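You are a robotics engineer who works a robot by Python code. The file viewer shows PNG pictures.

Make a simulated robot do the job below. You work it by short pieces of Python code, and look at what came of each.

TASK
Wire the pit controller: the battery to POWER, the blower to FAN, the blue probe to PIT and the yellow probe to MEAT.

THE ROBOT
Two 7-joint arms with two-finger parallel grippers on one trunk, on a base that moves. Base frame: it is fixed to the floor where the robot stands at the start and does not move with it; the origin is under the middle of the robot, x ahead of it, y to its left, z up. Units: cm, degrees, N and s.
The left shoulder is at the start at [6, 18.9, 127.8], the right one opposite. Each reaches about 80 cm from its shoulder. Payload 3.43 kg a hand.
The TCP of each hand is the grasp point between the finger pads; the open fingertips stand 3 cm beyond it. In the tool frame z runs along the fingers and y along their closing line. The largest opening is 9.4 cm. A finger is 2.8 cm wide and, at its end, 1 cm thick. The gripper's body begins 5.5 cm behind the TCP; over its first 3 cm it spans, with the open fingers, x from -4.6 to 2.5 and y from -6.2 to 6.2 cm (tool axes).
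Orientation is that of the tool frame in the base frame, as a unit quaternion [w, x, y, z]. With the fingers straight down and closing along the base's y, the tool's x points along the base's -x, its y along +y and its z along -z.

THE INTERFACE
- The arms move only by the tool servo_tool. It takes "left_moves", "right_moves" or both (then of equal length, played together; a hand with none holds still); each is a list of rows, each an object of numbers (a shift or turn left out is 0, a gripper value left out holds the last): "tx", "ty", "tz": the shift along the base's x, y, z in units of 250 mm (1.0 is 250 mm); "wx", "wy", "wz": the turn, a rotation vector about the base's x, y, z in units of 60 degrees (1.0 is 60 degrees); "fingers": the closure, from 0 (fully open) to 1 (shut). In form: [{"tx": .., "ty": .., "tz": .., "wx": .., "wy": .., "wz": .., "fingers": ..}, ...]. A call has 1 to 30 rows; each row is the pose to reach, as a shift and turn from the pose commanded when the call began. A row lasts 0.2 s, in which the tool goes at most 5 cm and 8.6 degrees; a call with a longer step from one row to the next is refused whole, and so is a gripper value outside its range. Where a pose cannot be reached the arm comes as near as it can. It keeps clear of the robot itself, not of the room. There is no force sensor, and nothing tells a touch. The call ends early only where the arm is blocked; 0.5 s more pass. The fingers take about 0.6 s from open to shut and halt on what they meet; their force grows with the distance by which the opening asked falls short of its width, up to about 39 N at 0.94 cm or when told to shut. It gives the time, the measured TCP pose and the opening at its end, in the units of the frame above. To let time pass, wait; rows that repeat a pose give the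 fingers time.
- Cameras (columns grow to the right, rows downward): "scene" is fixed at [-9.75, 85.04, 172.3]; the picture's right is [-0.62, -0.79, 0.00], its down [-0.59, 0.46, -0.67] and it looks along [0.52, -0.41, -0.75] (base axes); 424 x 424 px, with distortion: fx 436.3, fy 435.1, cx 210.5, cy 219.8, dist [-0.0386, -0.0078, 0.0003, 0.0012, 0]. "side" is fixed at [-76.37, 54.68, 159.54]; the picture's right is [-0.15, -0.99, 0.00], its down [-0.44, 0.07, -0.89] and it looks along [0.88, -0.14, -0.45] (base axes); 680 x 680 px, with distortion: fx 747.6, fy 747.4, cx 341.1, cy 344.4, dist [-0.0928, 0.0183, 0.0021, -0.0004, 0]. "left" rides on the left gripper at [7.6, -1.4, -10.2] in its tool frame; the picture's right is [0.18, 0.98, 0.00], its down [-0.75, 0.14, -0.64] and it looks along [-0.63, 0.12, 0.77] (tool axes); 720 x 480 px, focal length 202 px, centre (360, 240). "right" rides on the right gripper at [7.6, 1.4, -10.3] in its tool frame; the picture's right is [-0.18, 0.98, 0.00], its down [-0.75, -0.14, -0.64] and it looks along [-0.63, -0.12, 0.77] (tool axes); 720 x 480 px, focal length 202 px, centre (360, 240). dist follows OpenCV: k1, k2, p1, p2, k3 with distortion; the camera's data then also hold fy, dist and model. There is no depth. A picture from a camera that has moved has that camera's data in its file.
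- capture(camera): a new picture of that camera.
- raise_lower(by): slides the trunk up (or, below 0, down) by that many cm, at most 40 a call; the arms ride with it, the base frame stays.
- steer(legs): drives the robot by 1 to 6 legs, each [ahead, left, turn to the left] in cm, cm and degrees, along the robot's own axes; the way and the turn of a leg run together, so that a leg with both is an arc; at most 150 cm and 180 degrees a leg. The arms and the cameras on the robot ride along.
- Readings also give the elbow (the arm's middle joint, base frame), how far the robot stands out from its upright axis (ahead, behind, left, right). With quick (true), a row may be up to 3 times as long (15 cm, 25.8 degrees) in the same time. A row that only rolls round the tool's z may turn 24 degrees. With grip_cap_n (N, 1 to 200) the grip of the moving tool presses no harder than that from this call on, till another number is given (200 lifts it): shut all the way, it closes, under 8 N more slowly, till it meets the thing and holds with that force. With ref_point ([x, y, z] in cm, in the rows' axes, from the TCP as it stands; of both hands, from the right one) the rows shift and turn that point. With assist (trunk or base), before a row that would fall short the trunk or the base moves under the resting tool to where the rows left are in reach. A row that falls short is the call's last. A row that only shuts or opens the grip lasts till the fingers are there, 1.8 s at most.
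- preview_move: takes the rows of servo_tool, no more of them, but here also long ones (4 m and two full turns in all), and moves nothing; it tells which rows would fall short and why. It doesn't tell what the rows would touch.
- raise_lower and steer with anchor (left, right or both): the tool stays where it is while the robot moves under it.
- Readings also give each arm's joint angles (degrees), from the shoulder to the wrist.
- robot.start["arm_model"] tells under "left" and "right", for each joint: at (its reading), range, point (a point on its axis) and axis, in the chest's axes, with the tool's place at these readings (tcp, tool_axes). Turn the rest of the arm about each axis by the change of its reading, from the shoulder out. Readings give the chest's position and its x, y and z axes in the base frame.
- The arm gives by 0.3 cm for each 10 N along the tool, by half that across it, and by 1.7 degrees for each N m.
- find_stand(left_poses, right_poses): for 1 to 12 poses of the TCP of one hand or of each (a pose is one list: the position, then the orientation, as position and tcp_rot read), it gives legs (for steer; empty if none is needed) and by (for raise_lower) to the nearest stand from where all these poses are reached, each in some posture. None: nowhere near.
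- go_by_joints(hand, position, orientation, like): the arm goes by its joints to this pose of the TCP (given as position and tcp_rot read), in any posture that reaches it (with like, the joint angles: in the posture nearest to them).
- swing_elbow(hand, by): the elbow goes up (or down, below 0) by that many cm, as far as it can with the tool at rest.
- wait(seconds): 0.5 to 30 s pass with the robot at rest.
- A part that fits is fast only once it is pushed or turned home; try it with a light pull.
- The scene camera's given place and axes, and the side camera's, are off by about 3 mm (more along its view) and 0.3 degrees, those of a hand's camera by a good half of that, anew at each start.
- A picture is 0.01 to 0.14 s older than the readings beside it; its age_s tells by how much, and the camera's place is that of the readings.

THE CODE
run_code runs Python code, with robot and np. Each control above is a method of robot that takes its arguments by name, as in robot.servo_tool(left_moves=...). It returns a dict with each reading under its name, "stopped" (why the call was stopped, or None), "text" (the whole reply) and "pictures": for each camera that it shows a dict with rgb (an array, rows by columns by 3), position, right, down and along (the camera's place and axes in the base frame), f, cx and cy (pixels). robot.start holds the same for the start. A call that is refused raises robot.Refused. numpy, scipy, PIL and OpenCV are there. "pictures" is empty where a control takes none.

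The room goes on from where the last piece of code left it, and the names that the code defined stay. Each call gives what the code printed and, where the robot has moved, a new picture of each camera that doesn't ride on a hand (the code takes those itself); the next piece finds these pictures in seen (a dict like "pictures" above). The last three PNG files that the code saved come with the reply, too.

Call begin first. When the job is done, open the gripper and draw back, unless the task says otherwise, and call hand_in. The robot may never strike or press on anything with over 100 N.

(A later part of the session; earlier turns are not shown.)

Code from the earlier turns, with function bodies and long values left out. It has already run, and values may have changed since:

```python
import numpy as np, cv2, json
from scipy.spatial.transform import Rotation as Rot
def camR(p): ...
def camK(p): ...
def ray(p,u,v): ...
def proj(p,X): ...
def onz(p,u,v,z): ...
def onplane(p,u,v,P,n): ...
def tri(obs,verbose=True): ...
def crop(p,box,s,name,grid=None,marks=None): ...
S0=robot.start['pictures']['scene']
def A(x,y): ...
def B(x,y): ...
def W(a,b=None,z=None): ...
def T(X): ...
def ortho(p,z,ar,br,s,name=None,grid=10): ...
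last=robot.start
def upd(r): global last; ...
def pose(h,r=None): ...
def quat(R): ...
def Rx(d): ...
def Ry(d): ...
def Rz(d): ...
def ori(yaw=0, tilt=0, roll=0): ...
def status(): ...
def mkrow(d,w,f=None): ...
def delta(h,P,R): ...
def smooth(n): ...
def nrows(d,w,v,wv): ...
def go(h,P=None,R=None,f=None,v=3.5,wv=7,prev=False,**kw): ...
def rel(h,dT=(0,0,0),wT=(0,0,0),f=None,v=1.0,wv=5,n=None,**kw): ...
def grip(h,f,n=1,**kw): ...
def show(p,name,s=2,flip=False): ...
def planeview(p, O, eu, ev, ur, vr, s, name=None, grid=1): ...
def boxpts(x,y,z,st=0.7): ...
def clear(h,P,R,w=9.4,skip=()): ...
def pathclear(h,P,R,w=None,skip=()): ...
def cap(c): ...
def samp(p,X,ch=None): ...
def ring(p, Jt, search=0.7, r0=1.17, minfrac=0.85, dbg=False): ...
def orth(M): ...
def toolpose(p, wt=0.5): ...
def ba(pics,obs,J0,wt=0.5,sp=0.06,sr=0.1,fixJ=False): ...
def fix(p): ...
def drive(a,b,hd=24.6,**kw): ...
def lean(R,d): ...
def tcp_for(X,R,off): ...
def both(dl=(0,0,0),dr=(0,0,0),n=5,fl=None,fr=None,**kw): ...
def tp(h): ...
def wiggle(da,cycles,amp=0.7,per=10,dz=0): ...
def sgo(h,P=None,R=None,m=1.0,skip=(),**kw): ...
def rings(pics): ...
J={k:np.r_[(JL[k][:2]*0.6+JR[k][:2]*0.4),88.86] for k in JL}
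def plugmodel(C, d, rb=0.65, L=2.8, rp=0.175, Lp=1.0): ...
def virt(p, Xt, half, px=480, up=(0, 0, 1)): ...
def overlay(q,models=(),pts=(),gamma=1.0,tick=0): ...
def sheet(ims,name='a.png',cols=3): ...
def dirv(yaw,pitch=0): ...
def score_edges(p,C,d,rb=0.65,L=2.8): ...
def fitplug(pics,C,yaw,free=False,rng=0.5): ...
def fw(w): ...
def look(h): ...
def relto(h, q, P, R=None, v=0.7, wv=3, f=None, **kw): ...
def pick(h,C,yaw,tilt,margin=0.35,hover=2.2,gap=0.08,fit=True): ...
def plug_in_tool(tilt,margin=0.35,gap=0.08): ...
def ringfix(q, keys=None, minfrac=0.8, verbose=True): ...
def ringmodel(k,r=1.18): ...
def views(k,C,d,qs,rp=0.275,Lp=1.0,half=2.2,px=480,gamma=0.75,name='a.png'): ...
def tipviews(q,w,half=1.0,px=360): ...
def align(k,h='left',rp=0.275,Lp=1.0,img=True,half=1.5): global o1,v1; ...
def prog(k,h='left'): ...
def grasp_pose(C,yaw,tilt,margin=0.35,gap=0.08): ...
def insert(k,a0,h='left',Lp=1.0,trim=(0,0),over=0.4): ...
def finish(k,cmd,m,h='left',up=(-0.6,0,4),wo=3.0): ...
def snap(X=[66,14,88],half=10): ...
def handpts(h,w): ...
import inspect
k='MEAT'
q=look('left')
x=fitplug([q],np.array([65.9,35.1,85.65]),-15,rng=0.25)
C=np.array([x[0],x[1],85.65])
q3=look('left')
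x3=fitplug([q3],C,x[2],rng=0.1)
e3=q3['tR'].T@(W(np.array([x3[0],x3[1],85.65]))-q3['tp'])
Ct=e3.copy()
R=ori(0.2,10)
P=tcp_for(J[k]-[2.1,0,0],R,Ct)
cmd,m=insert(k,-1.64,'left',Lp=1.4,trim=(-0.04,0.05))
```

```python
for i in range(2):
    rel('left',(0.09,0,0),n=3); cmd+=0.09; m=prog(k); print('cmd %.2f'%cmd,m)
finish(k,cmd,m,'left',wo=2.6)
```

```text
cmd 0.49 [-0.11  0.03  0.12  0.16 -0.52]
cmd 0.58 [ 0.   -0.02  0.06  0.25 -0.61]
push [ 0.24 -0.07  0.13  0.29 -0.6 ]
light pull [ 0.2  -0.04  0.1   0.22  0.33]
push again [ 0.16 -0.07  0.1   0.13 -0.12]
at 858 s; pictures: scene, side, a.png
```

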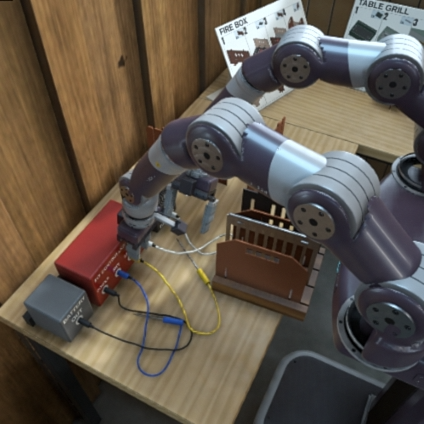

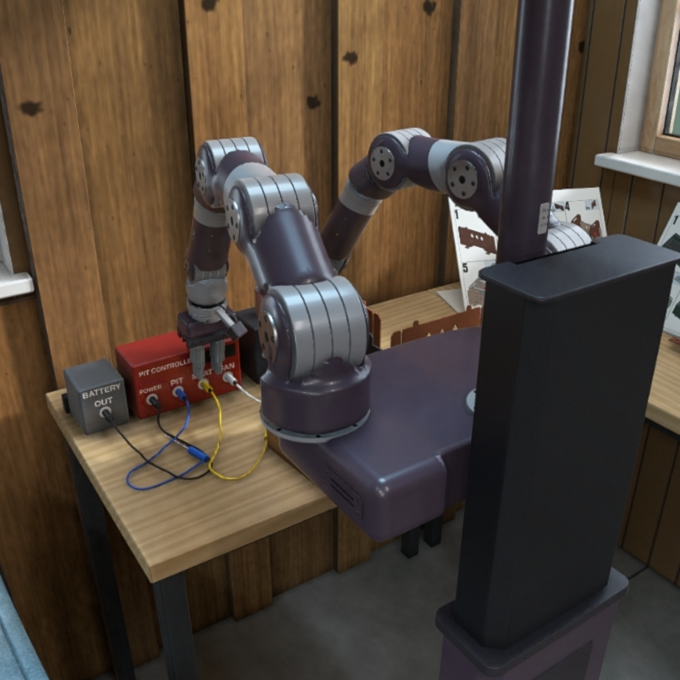

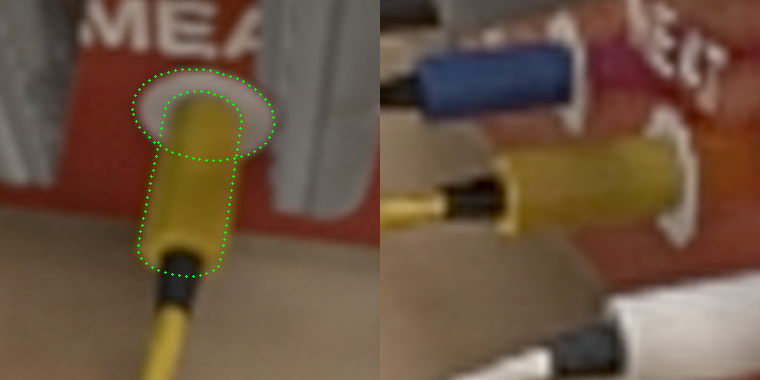

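```python
rq=ringfix(fix(cap('right')))
sgo('right',np.array([63,17,104]),ori(88,15),m=0.7,v=2.5)
sgo('left',np.array([62.5,39,103]),ori(-10,-5),m=0.5,v=2.5)
q=look('left'); r=fix(cap('right')); s=cap('scene')
sheet([ortho(q,85.5,(36,76),(20,60),17,grid=4),ortho(r,85.5,(36,76),(0,40),17,grid=4)],'a.png')
sheet([ortho(s,85.5,(25,85),(5,65),11,grid=5),ortho(S0,85.5,(25,85),(5,65),11,grid=5)],'b.png')
sheet([q['rgb'],r['rgb']],'c.png')
```

```text
ringfix right [] [0. 0. 0.] [0. 0. 0.] cost 0.0
at 862 s; pictures: scene, side, a.png, b.png, c.png
```

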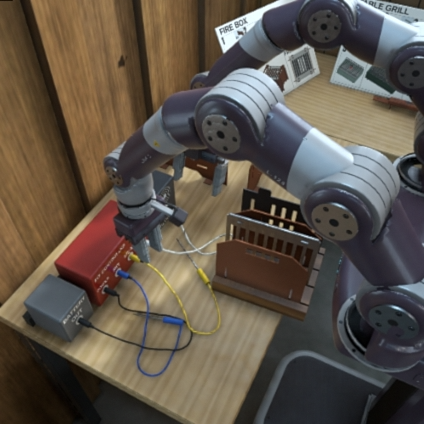

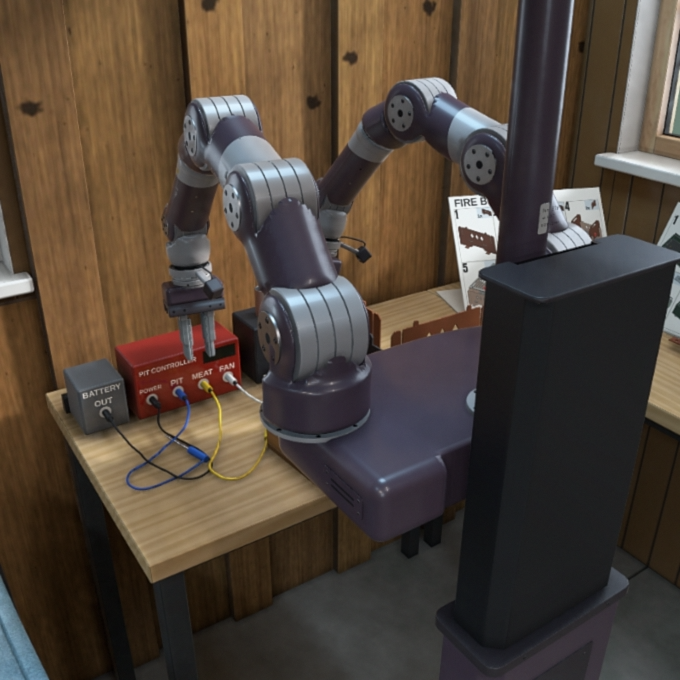

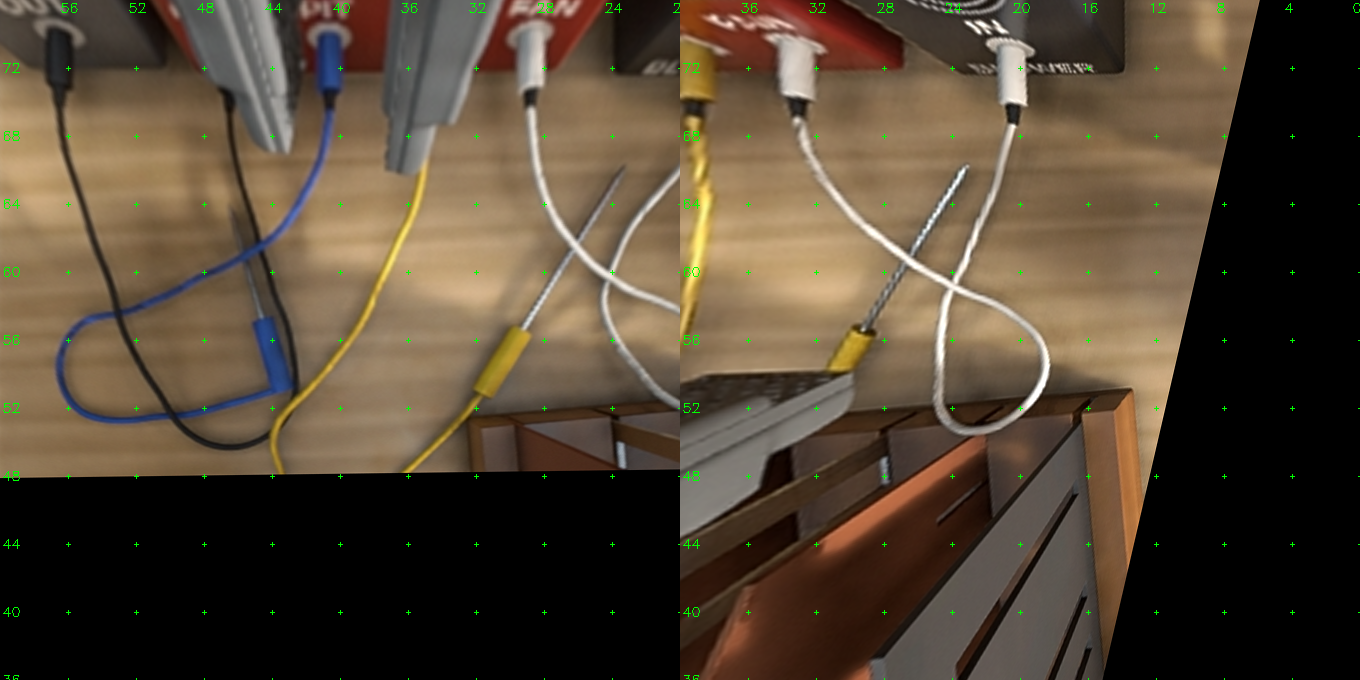

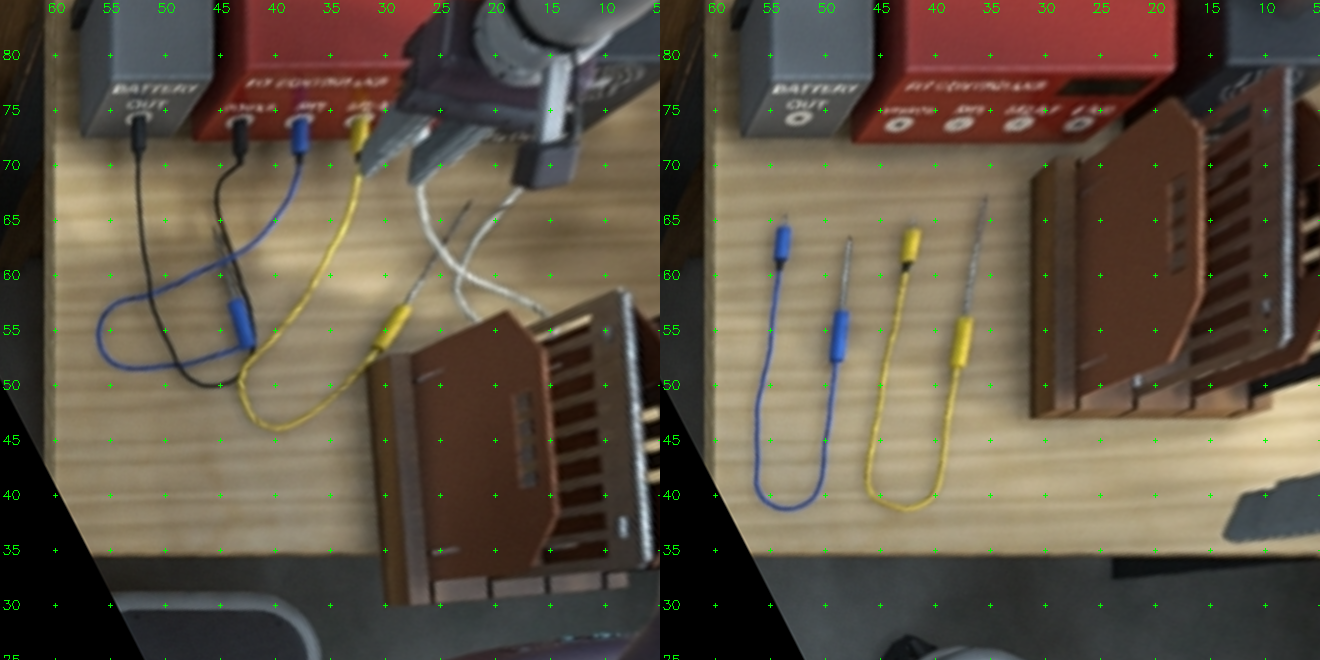

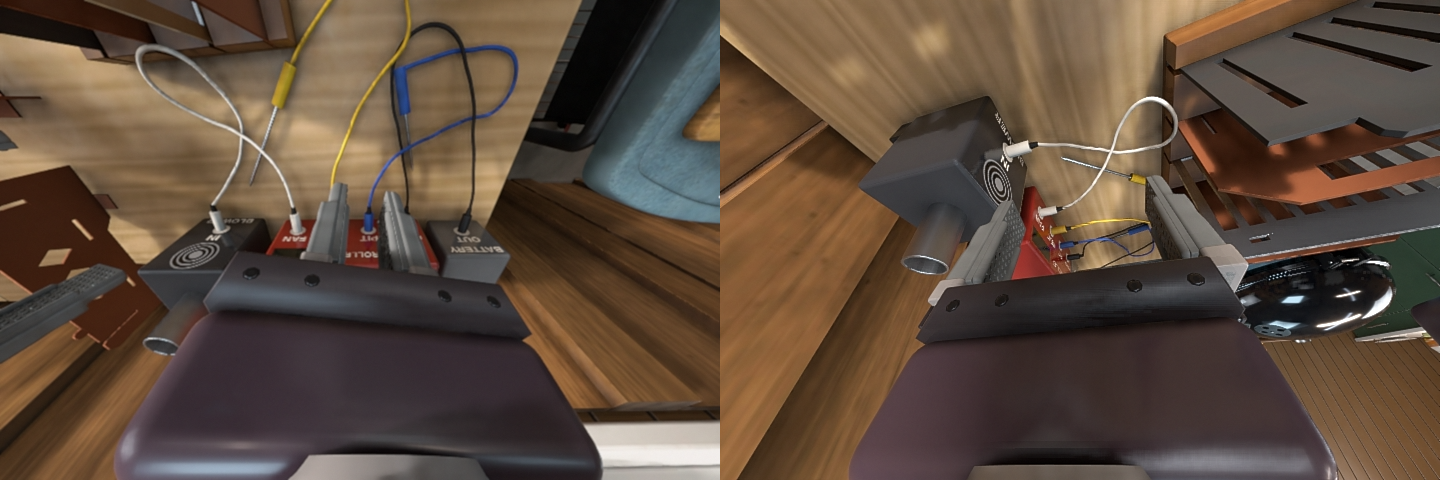

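```python
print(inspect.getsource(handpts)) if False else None
qq=ortho(q,85.65,(48,68),(20,40),36,grid=2); rr=ortho(r,85.65,(48,68),(14,34),36,grid=2); sheet([qq,rr],'a.png')
for yaw in (-33,-45):
  for tilt in (-10,-20,-30):
    for roll in (0,-10):
        R=ori(yaw,tilt,roll); tip=np.array([55.9,29.6,85.0+0.1+1.4*abs(np.sin(np.radians(tilt)))+1.0*abs(np.sin(np.radians(roll)))]); P=tcp_for(tip,R,[0,0,3])
        print(yaw,tilt,roll,P,clear('left',P,R,2.6,skip=('table',)),go('left',P,R,prev=True)[:60])
```

```text
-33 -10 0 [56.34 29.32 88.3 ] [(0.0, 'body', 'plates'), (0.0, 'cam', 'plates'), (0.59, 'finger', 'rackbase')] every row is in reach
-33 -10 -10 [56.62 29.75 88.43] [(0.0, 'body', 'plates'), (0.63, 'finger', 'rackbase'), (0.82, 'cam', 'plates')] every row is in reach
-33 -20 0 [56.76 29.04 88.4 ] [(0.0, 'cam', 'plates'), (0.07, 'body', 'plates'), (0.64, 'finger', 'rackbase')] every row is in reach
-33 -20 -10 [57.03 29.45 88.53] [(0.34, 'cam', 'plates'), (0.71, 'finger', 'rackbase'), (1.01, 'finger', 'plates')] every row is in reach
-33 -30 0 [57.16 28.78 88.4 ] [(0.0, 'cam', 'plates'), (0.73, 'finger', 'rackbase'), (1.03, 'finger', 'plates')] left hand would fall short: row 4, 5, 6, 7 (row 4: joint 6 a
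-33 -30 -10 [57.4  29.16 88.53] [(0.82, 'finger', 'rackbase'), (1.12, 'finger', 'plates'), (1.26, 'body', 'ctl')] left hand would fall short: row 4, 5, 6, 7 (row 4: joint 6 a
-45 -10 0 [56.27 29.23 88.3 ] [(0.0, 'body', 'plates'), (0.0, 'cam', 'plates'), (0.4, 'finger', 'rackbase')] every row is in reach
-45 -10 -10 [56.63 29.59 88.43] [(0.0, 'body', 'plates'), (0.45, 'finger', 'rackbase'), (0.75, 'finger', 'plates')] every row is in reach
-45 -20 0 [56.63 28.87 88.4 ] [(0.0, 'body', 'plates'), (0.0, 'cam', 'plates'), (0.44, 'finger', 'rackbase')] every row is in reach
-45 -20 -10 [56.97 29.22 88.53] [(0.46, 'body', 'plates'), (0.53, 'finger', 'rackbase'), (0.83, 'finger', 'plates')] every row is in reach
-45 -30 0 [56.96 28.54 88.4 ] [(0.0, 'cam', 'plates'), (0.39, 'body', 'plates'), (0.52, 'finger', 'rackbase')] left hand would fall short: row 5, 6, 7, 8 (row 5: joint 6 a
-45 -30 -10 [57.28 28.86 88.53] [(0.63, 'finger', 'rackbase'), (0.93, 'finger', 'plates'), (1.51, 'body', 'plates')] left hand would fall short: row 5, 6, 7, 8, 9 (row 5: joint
at 862 s; pictures: scene, side, a.png
```

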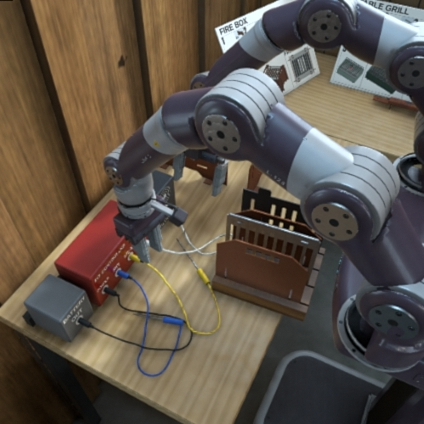

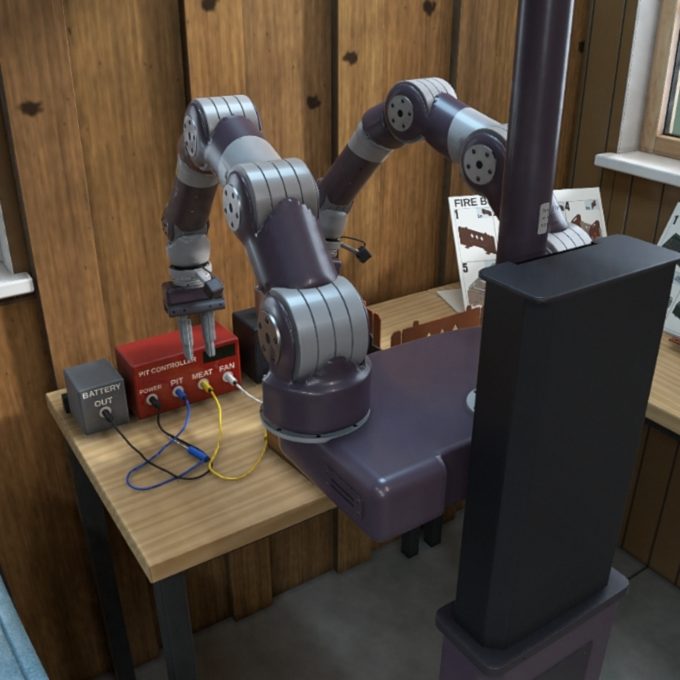

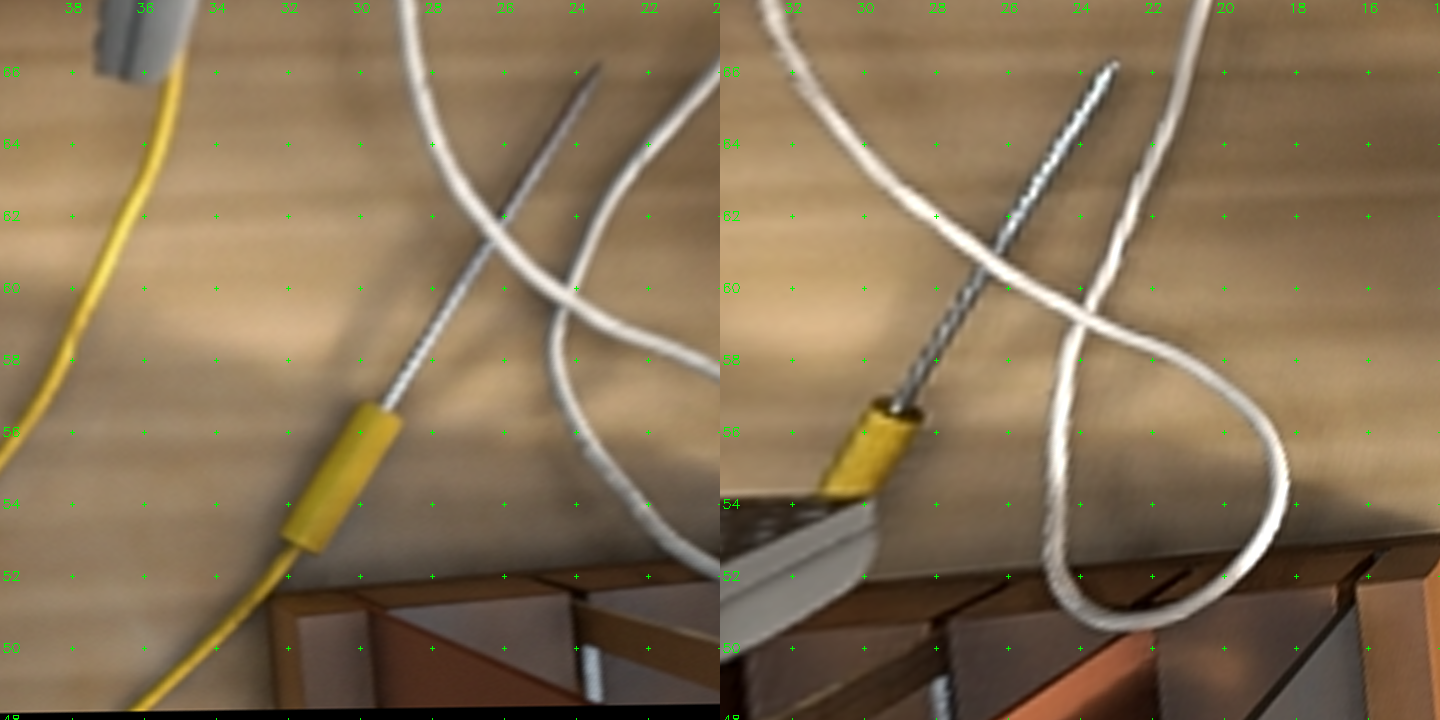

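```python
hp=handpts('left',2.4); print({k_:(v_.min(0),v_.max(0),len(v_)) for k_,v_ in hp.items()})
RK=dict(o=np.array([51.5,32.4]),yaw=4.6)
def rackclear(h,P,R,w,rk=None):
    rk=rk or RK; out=[]
    c,s_=np.cos(np.radians(rk['yaw'])),np.sin(np.radians(rk['yaw']))
    for n,X in handpts(h,w).items():
        X=T(X@R.T)+np.array(P); d=X[:,:2]-rk['o']; U=np.c_[d[:,0]*c+d[:,1]*s_,-d[:,0]*s_+d[:,1]*c,X[:,2]]
        for k_,o in dict(base=[-22,0,-18.8,0,84,88.8],plates=[-22,0,-16.8,-2.3,84,104.5]).items():
            lo=np.array(o[0::2]);hi=np.array(o[1::2]); out.append((round(float(np.linalg.norm(np.maximum(np.maximum(lo-U,U-hi),0),axis=1).min()),2),n,k_))
    return sorted(out)[:3]
Hf=np.array([56.5,29.35]); 
for s_ in (-0.6,0,0.4,1.7):
  for tilt in (0,-8,-15):
    for roll in (0,-6):
        R=ori(-33,tilt,roll); tip=np.r_[Hf+dirv(-33)[:2]*s_,85.08+1.4*abs(np.sin(np.radians(tilt)))+2.2*abs(np.sin(np.radians(roll)))]; P=tcp_for(tip,R,[0,0,3])
        print(s_,tilt,roll,P,rackclear('left',P,R,2.4))
```

```text
{'finger': (array([-1.4, -2.7, -5.5]), array([1.4, 2.7, 3. ]), 540), 'body': (array([ -5. ,  -6.2, -25. ]), array([ 4.5,  6.2, -5.5]), 1694), 'cam': (array([  4.  ,  -3.71, -15.  ]), array([11.07,  0.49, -9.  ]), 443)}
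-0.6 0 0 [56.   29.68 88.08] [(0.0, 'body', 'plates'), (0.0, 'cam', 'plates'), (1.51, 'finger', 'base')]
-0.6 0 -6 [56.17 29.94 88.29] [(0.0, 'body', 'plates'), (0.72, 'cam', 'plates'), (1.71, 'finger', 'base')]
-0.6 -8 0 [56.35 29.45 88.25] [(0.0, 'body', 'plates'), (0.0, 'cam', 'plates'), (1.82, 'finger', 'base')]
-0.6 -8 -6 [56.52 29.71 88.46] [(0.0, 'body', 'plates'), (0.68, 'cam', 'plates'), (1.84, 'finger', 'base')]
-0.6 -15 0 [56.65 29.25 88.34] [(0.0, 'body', 'plates'), (0.0, 'cam', 'plates'), (1.85, 'finger', 'base')]
-0.6 -15 -6 [56.81 29.51 88.55] [(0.33, 'cam', 'plates'), (0.57, 'body', 'plates'), (1.88, 'finger', 'base')]
0 0 0 [56.5  29.35 88.08] [(0.0, 'body', 'plates'), (0.0, 'cam', 'plates'), (1.98, 'finger', 'base')]
0 0 -6 [56.67 29.61 88.29] [(0.0, 'body', 'plates'), (0.84, 'cam', 'plates'), (2.18, 'finger', 'base')]
0 -8 0 [56.85 29.12 88.25] [(0.0, 'body', 'plates'), (0.0, 'cam', 'plates'), (2.3, 'finger', 'base')]
0 -8 -6 [57.02 29.38 88.46] [(0.0, 'body', 'plates'), (0.53, 'cam', 'plates'), (2.32, 'finger', 'base')]
0 -15 0 [57.15 28.93 88.34] [(0.0, 'cam', 'plates'), (0.25, 'body', 'plates'), (2.33, 'finger', 'base')]
0 -15 -6 [57.32 29.18 88.55] [(0.23, 'cam', 'plates'), (1.05, 'body', 'plates'), (2.36, 'finger', 'base')]
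0.4 0 0 [56.84 29.13 88.08] [(0.0, 'body', 'plates'), (0.0, 'cam', 'plates'), (2.3, 'finger', 'base')]
0.4 0 -6 [57.01 29.4  88.29] [(0.0, 'body', 'plates'), (0.72, 'cam', 'plates'), (2.5, 'finger', 'base')]
0.4 -8 0 [57.19 28.9  88.25] [(0.0, 'body', 'plates'), (0.0, 'cam', 'plates'), (2.62, 'finger', 'base')]
0.4 -8 -6 [57.35 29.17 88.46] [(0.19, 'body', 'plates'), (0.47, 'cam', 'plates'), (2.64, 'finger', 'base')]
0.4 -15 0 [57.49 28.71 88.34] [(0.0, 'cam', 'plates'), (0.57, 'body', 'plates'), (2.64, 'finger', 'base')]
0.4 -15 -6 [57.65 28.96 88.55] [(0.13, 'cam', 'plates'), (1.37, 'body', 'plates'), (2.67, 'finger', 'base')]
1.7 0 0 [57.93 28.42 88.08] [(0.0, 'body', 'plates'), (0.0, 'cam', 'plates'), (3.33, 'finger', 'base')]
1.7 0 -6 [58.1  28.69 88.29] [(0.0, 'body', 'plates'), (0.52, 'cam', 'plates'), (3.53, 'finger', 'base')]
1.7 -8 0 [58.28 28.2  88.25] [(0.0, 'cam', 'plates'), (0.43, 'body', 'plates'), (3.65, 'finger', 'base')]
1.7 -8 -6 [58.45 28.46 88.46] [(0.17, 'cam', 'plates'), (1.22, 'body', 'plates'), (3.67, 'finger', 'base')]
1.7 -15 0 [58.58 28.   88.34] [(0.0, 'cam', 'plates'), (1.6, 'body', 'plates'), (3.67, 'finger', 'base')]
1.7 -15 -6 [58.74 28.26 88.55] [(0.09, 'cam', 'plates'), (2.4, 'body', 'plates'), (3.7, 'finger', 'base')]
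at 862 s; pictures: none, as the robot has not moved
```

```python
res=[]
for s_ in (0,1.0,1.8,2.3):
 for yaw in (-40,-48,-56):
  for tilt in (8,0,-8,-15):
    for roll in (0,-4,-8):
        R=ori(yaw,tilt,roll); tip=np.r_[Hf+dirv(-33)[:2]*s_,85.08+1.4*abs(np.sin(np.radians(tilt)))+2.0*abs(np.sin(np.radians(roll)))]; P=tcp_for(tip,R,[0,0,3])
        res.append((rackclear('left',P,R,2.0)[0],s_,yaw,tilt,roll,P,clear('left',P,R,2.0,skip=('table','plates','rackbase'))[0]))
for s_ in (0,1.0,1.8,2.3):
    for r_ in sorted([r_ for r_ in res if r_[1]==s_],key=lambda r_:-r_[0][0])[:5]: print(r_)
```

```text
((0.98, 'body', 'plates'), 0, -40, -15, -8, array([57.35, 29.16, 88.59]), (3.4, 'body', 'ctl'))
((0.67, 'body', 'plates'), 0, -48, -15, -8, array([57.32, 29.04, 88.59]), (3.43, 'body', 'ctl'))
((0.36, 'body', 'plates'), 0, -56, -15, -8, array([57.27, 28.93, 88.59]), (3.72, 'body', 'ctl'))
((0.32, 'cam', 'plates'), 0, -40, -15, -4, array([57.22, 29.01, 88.47]), (3.99, 'body', 'ctl'))
((0.0, 'body', 'plates'), 0, -40, 8, 0, array([56.18, 29.62, 88.25]), (8.33, 'body', 'ctl'))
((1.46, 'body', 'plates'), 1.0, -48, -15, -8, array([58.16, 28.5 , 88.59]), (2.61, 'body', 'ctl'))
((1.26, 'cam', 'plates'), 1.0, -40, -15, -8, array([58.19, 28.62, 88.59]), (2.58, 'body', 'ctl'))
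((1.15, 'body', 'plates'), 1.0, -56, -15, -8, array([58.11, 28.39, 88.59]), (3.04, 'body', 'ctl'))
((0.75, 'body', 'plates'), 1.0, -48, -15, -4, array([58.01, 28.36, 88.47]), (3.29, 'body', 'ctl'))
((0.71, 'body', 'plates'), 1.0, -40, -8, -8, array([57.92, 28.85, 88.5 ]), (3.83, 'body', 'ctl'))
((2.09, 'body', 'plates'), 1.8, -48, -15, -8, array([58.83, 28.06, 88.59]), (1.96, 'body', 'ctl'))
((1.78, 'body', 'plates'), 1.8, -56, -15, -8, array([58.78, 27.95, 88.59]), (2.59, 'body', 'blower'))
((1.39, 'cam', 'plates'), 1.8, -40, -15, -8, array([58.86, 28.18, 88.59]), (1.93, 'body', 'ctl'))
((1.34, 'body', 'plates'), 1.8, -40, -8, -8, array([58.6 , 28.42, 88.5 ]), (3.17, 'body', 'ctl'))
((1.17, 'body', 'plates'), 1.8, -48, -8, -8, array([58.6 , 28.34, 88.5 ]), (3.04, 'body', 'ctl'))
((2.32, 'cam', 'plates'), 2.3, -48, -15, -8, array([59.25, 27.79, 88.59]), (1.57, 'body', 'ctl'))
((2.18, 'body', 'plates'), 2.3, -56, -15, -8, array([59.2 , 27.68, 88.59]), (2.11, 'body', 'blower'))
((1.57, 'body', 'plates'), 2.3, -48, -8, -8, array([59.02, 28.06, 88.5 ]), (2.62, 'body', 'ctl'))
((1.5, 'body', 'plates'), 2.3, -56, -8, -8, array([59.01, 27.98, 88.5 ]), (2.71, 'body', 'ctl'))
((1.48, 'body', 'plates'), 2.3, -56, -15, -4, array([59.03, 27.57, 88.47]), (2.54, 'body', 'blower'))
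at 862 s; pictures: none, as the robot has not moved
```

```python
def rpath(h,P,R,w,n=12):
    P0,R0=T(last[h+'_position']) if (h+'_position') in last else None,None
    return None
```

```text
at 862 s; pictures: none, as the robot has not moved
```

```python
def rackpath(h,P,R,w=None,rk=None):
    p0,R0=pose(h);p0=T(p0);w=w or last[h+'_width']
    P=p0 if P is None else np.array(P,float); R=R0 if R is None else R
    rv=Rot.from_matrix(R@R0.T).as_rotvec()
    n=int(max(np.linalg.norm(P-p0)/1.5,np.degrees(np.linalg.norm(rv))/5))+2
    return min(rackclear(h,p0+(P-p0)*s,Rot.from_rotvec(rv*s).as_matrix()@R0,w,rk)[0] for s in np.linspace(0,1,n))
def rgo(h,P,R=None,m=1.0,mr=1.0,skip=(),**kw):
    c=rackpath(h,P,R)
    if c[0]<mr: raise RuntimeError('too close to rack %s'%(c,))
    return sgo(h,P,R,m=m,skip=('plates','rackbase')+tuple(skip),**kw)
rgo('right',np.array([63,11,106]),ori(88,22),v=2.5)
grip('left',fw(1.7),n=4)
Rg=ori(-42,-7,-7); tip=np.r_[Hf+dirv(-33)[:2]*2.2,85.08+1.4*np.sin(np.radians(7))+1.85*np.sin(np.radians(7))]; Pg=tcp_for(tip,Rg,[0,0,3]); print(tip,Pg,rackclear('left',Pg,Rg,1.7))
rgo('left',np.array([61,36,99]),Rg,v=2)
rgo('left',Pg+[0.8,0.8,5],Rg,v=1.5)
q=look('left'); r=fix(cap('right')); print(T(q['tp']),rackclear('left',T(q['tp']),q['tR'],1.7))
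sheet([q['rgb'],r['rgb']],'a.png'); ortho(q,85.6,(48,68),(20,40),36,'b.png',grid=2)
```

```text
[58.35 28.15 85.48] [58.86 28.18 88.43] [(1.3, 'body', 'plates'), (1.38, 'cam', 'plates'), (4.21, 'finger', 'base')]
[59.74 28.92 93.59] [(2.2, 'body', 'plates'), (2.49, 'cam', 'plates'), (5.15, 'finger', 'plates')]
at 869 s; pictures: scene, side, a.png, b.png
```

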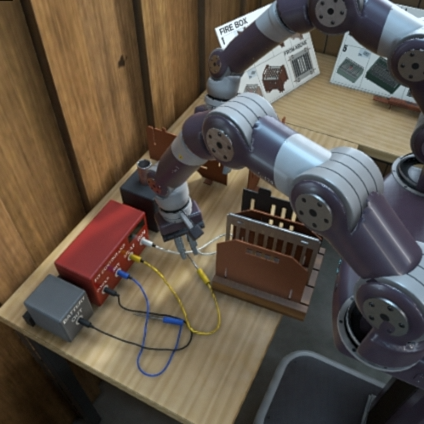

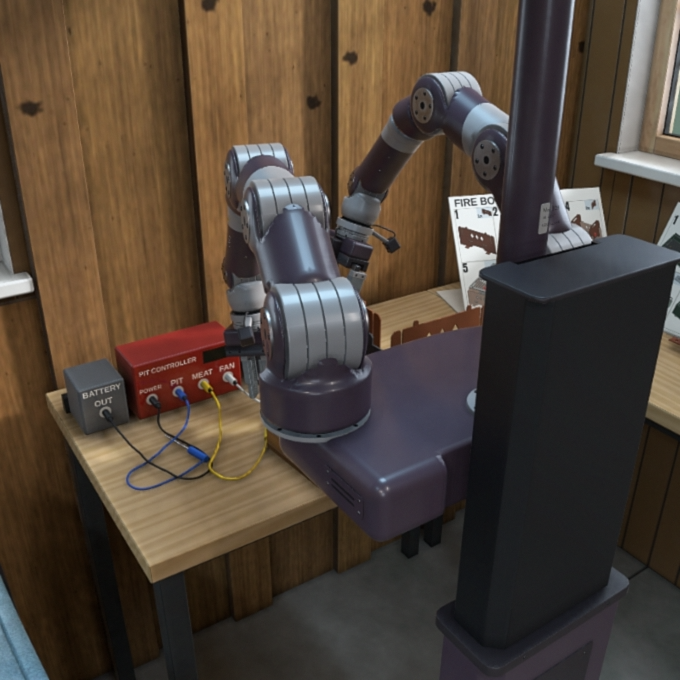

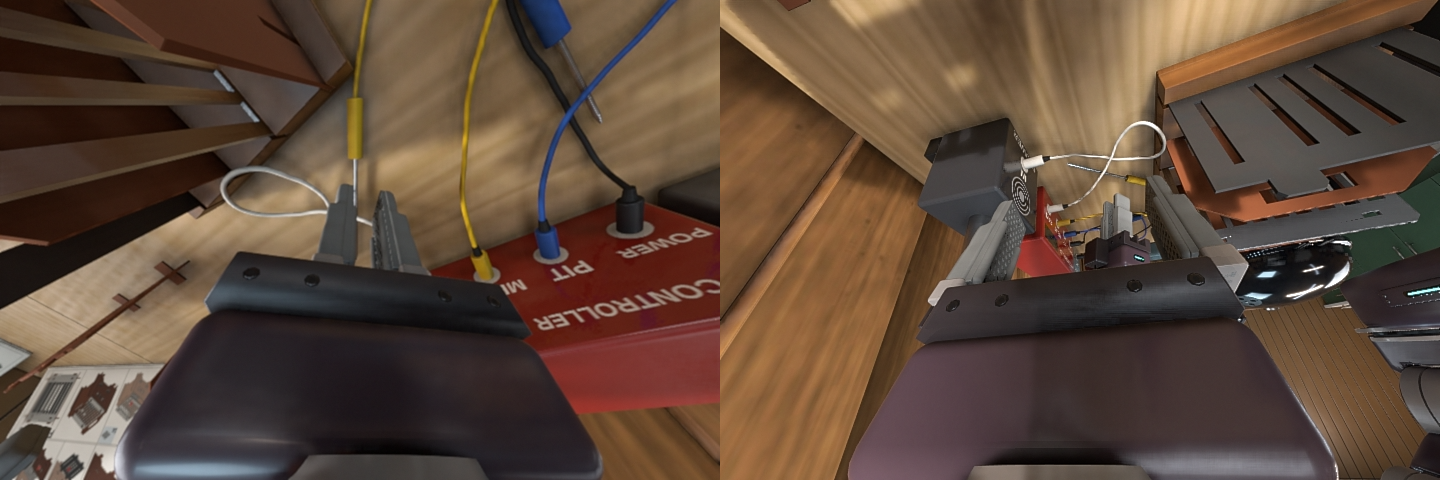

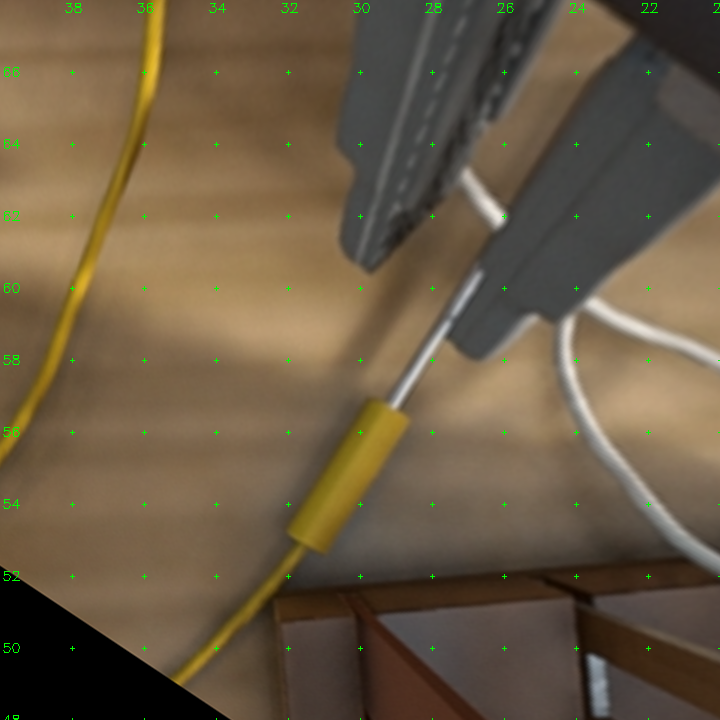

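```python
Hf=np.array([56.62,29.22]); tip=np.r_[Hf+dirv(-33)[:2]*2.1,85.08+1.4*np.sin(np.radians(7))+1.85*np.sin(np.radians(7))]; Pg=tcp_for(tip,Rg,[0,0,3])
relto('left',q,Pg+[0.1,0,2.2],Rg,v=0.8); q1=look('left'); print(T(q1['tp'])-Pg)
r_=relto('left',q1,Pg,Rg,v=0.5); print(r_['stopped']); q2=look('left'); print(T(q2['tp'])-Pg)
r=fix(cap('right'))
sheet([overlay(virt(q1,tip,4,450),[],[tip],gamma=0.8),overlay(virt(q2,tip,4,450),[],[tip],gamma=0.8),overlay(virt(r,tip,6,450),[],[tip],gamma=0.8)])
```

```text
[0.01 0.06 1.94]
None
[ 0.18 -0.04 -0.02]
at 873 s; pictures: scene, side, a.png
```

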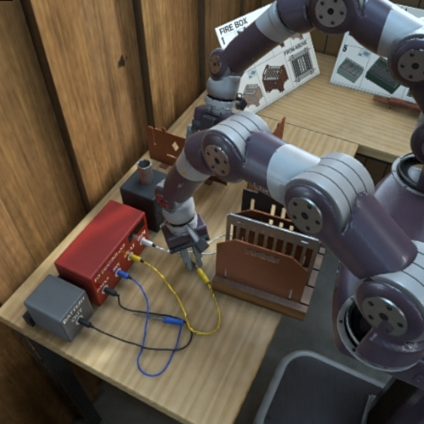

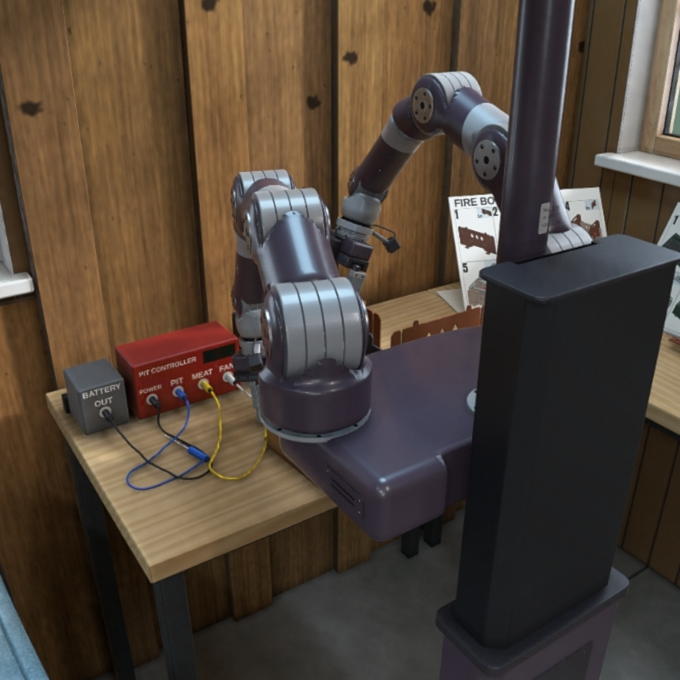

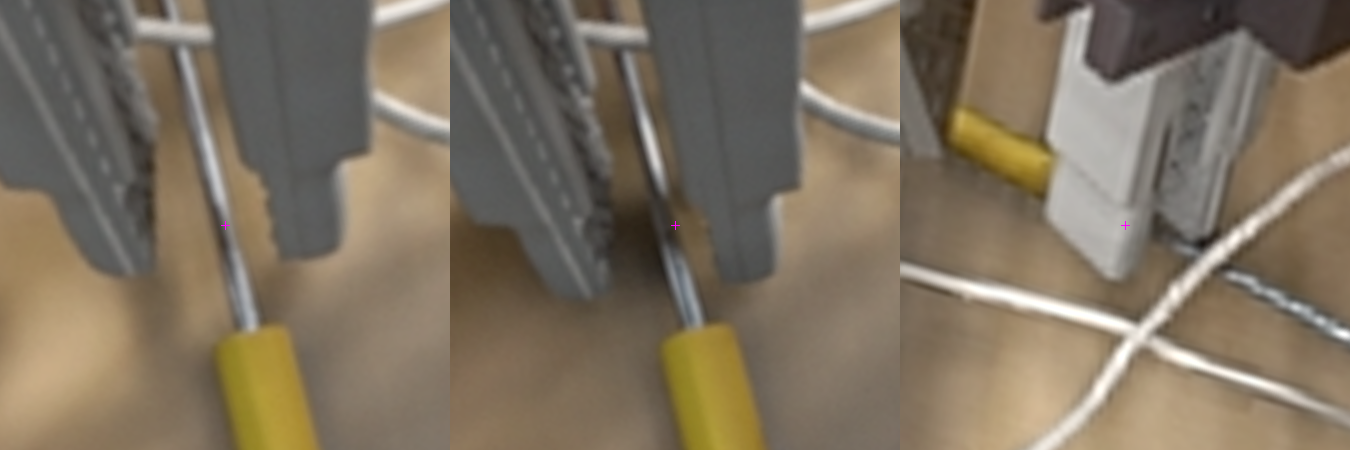

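```python
grip('left',1,n=1,grip_cap_n=15); print('w',last['left_width'])
z0=Pg[2]-tip[2]
def Pof(t,yaw,dz=0.15):
    R=ori(yaw,-7,-7); return tcp_for(np.array([t[0],t[1],tip[2]+dz]),R,[0,0,3]),R
for t,y in [((58.6,33.2),-36),((56.2,37),-20),((52.8,38.2),-5)]:
    P,R=Pof(t,y); print(rackclear('left',P,R,0.5)[0],go('left',P,R,prev=True)[:50])
q=look('left'); P,R=Pof((58.6,33.2),-36); relto('left',q,P,R,v=0.8,wv=3)
q=look('left'); r=fix(cap('right')); print('w',last['left_width'])
sheet([ortho(q,85.6,(44,72),(20,48),24,grid=2),ortho(r,85.6,(44,72),(14,42),24,grid=2)])
```

```text
w 0.25
(2.22, 'body', 'plates') every row is in reach
(2.97, 'body', 'plates') every row is in reach
(3.06, 'body', 'plates') every row is in reach
w 0.31
at 877 s; pictures: scene, side, a.png
```

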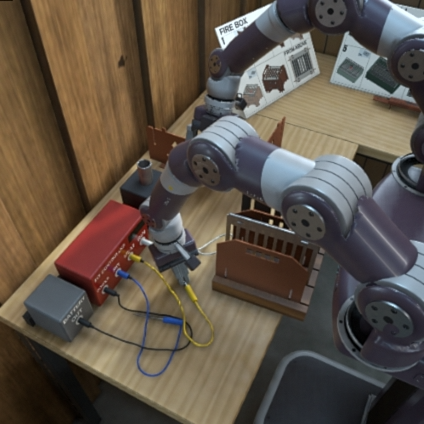

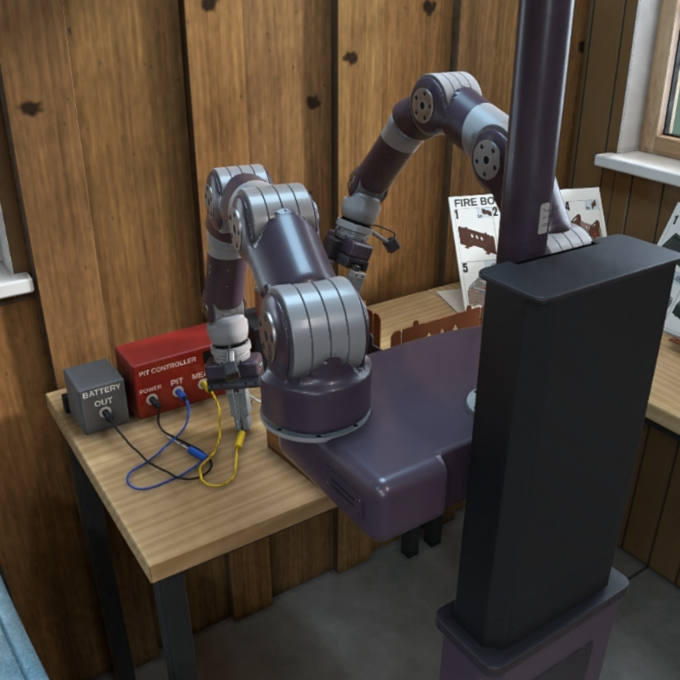

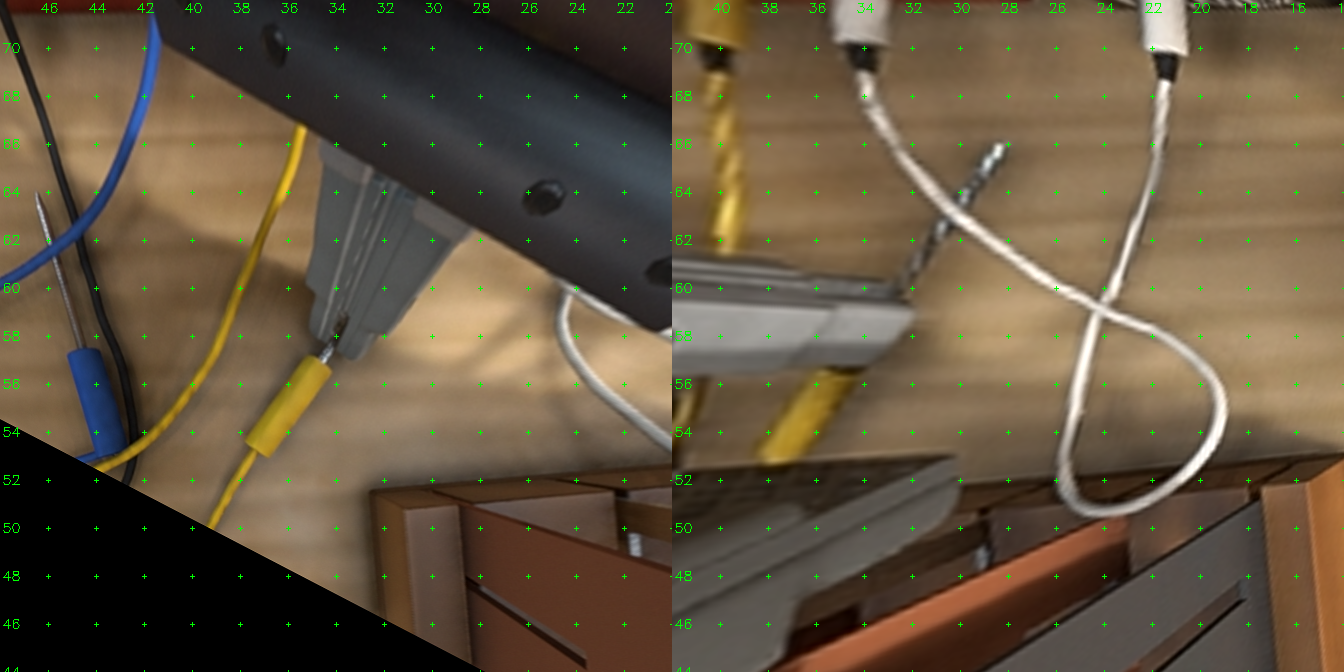

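```python
P,R=Pof((56.5,36.0),-18); relto('left',q,P,R,v=0.8,wv=4)
q=look('left'); P,R=Pof((54.0,37.0),2,dz=0.03); relto('left',q,P,R,v=0.8,wv=4)
grip('left',fw(1.0),n=5); grip('left',fw(2.2),n=5)
q1=look('left')
rel('left',(0.4,0.4,5),v=1.2)
upd(robot.wait(seconds=2))
q=look('left'); r=fix(cap('right')); s=cap('scene')
sheet([ortho(q1,85.6,(40,70),(26,52),17,grid=2),ortho(q,85.6,(40,70),(26,52),17,grid=2),ortho(s,85.6,(40,70),(26,52),17,grid=2)])
```

```text
at 888 s; pictures: scene, side, a.png
```

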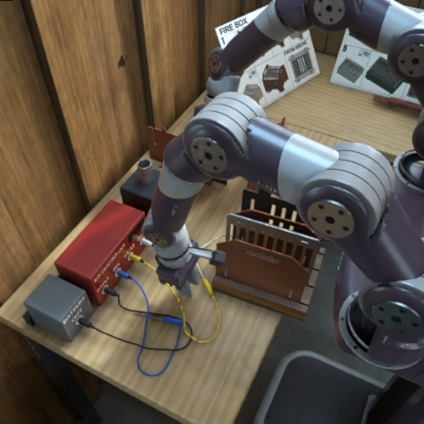

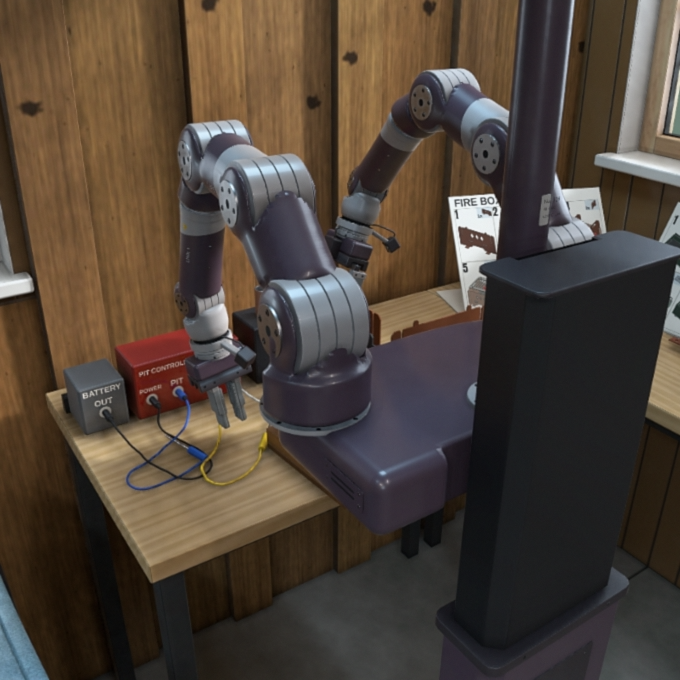

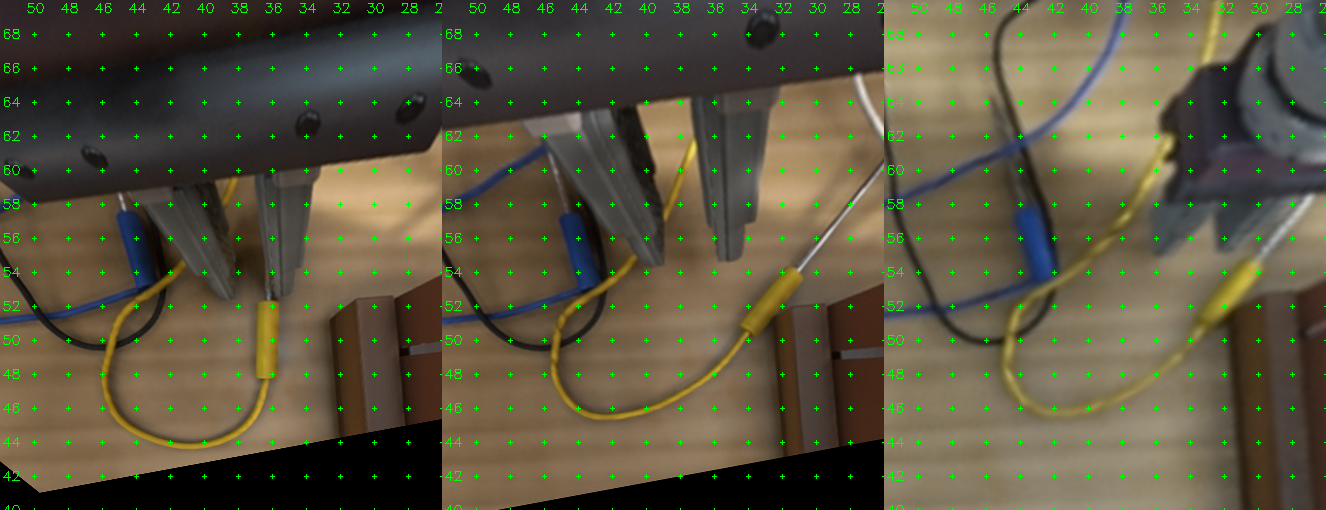

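```python
rgo('left',np.array([60,38,100]),ori(-60,10),v=2)
views=[look('left'),fix(cap('right'))]
rgo('right',np.array([62,13,101]),ori(88,5),v=2); views.append(look('right'))
rgo('right',np.array([64,15,104]),ori(40,-10),v=2); views.append(look('right'))
sheet([ortho(v_,88,(48,74),(4,34),17,grid=2) for v_ in views],'a.png',cols=2)
for v_ in views: print(T(v_['position']))
```

```text
[ 54.19  45.33 108.88]
[ 61.25   0.3  112.62]
[ 60.09   4.6  110.34]
[ 58.47  12.07 115.24]
at 896 s; pictures: scene, side, a.png
```

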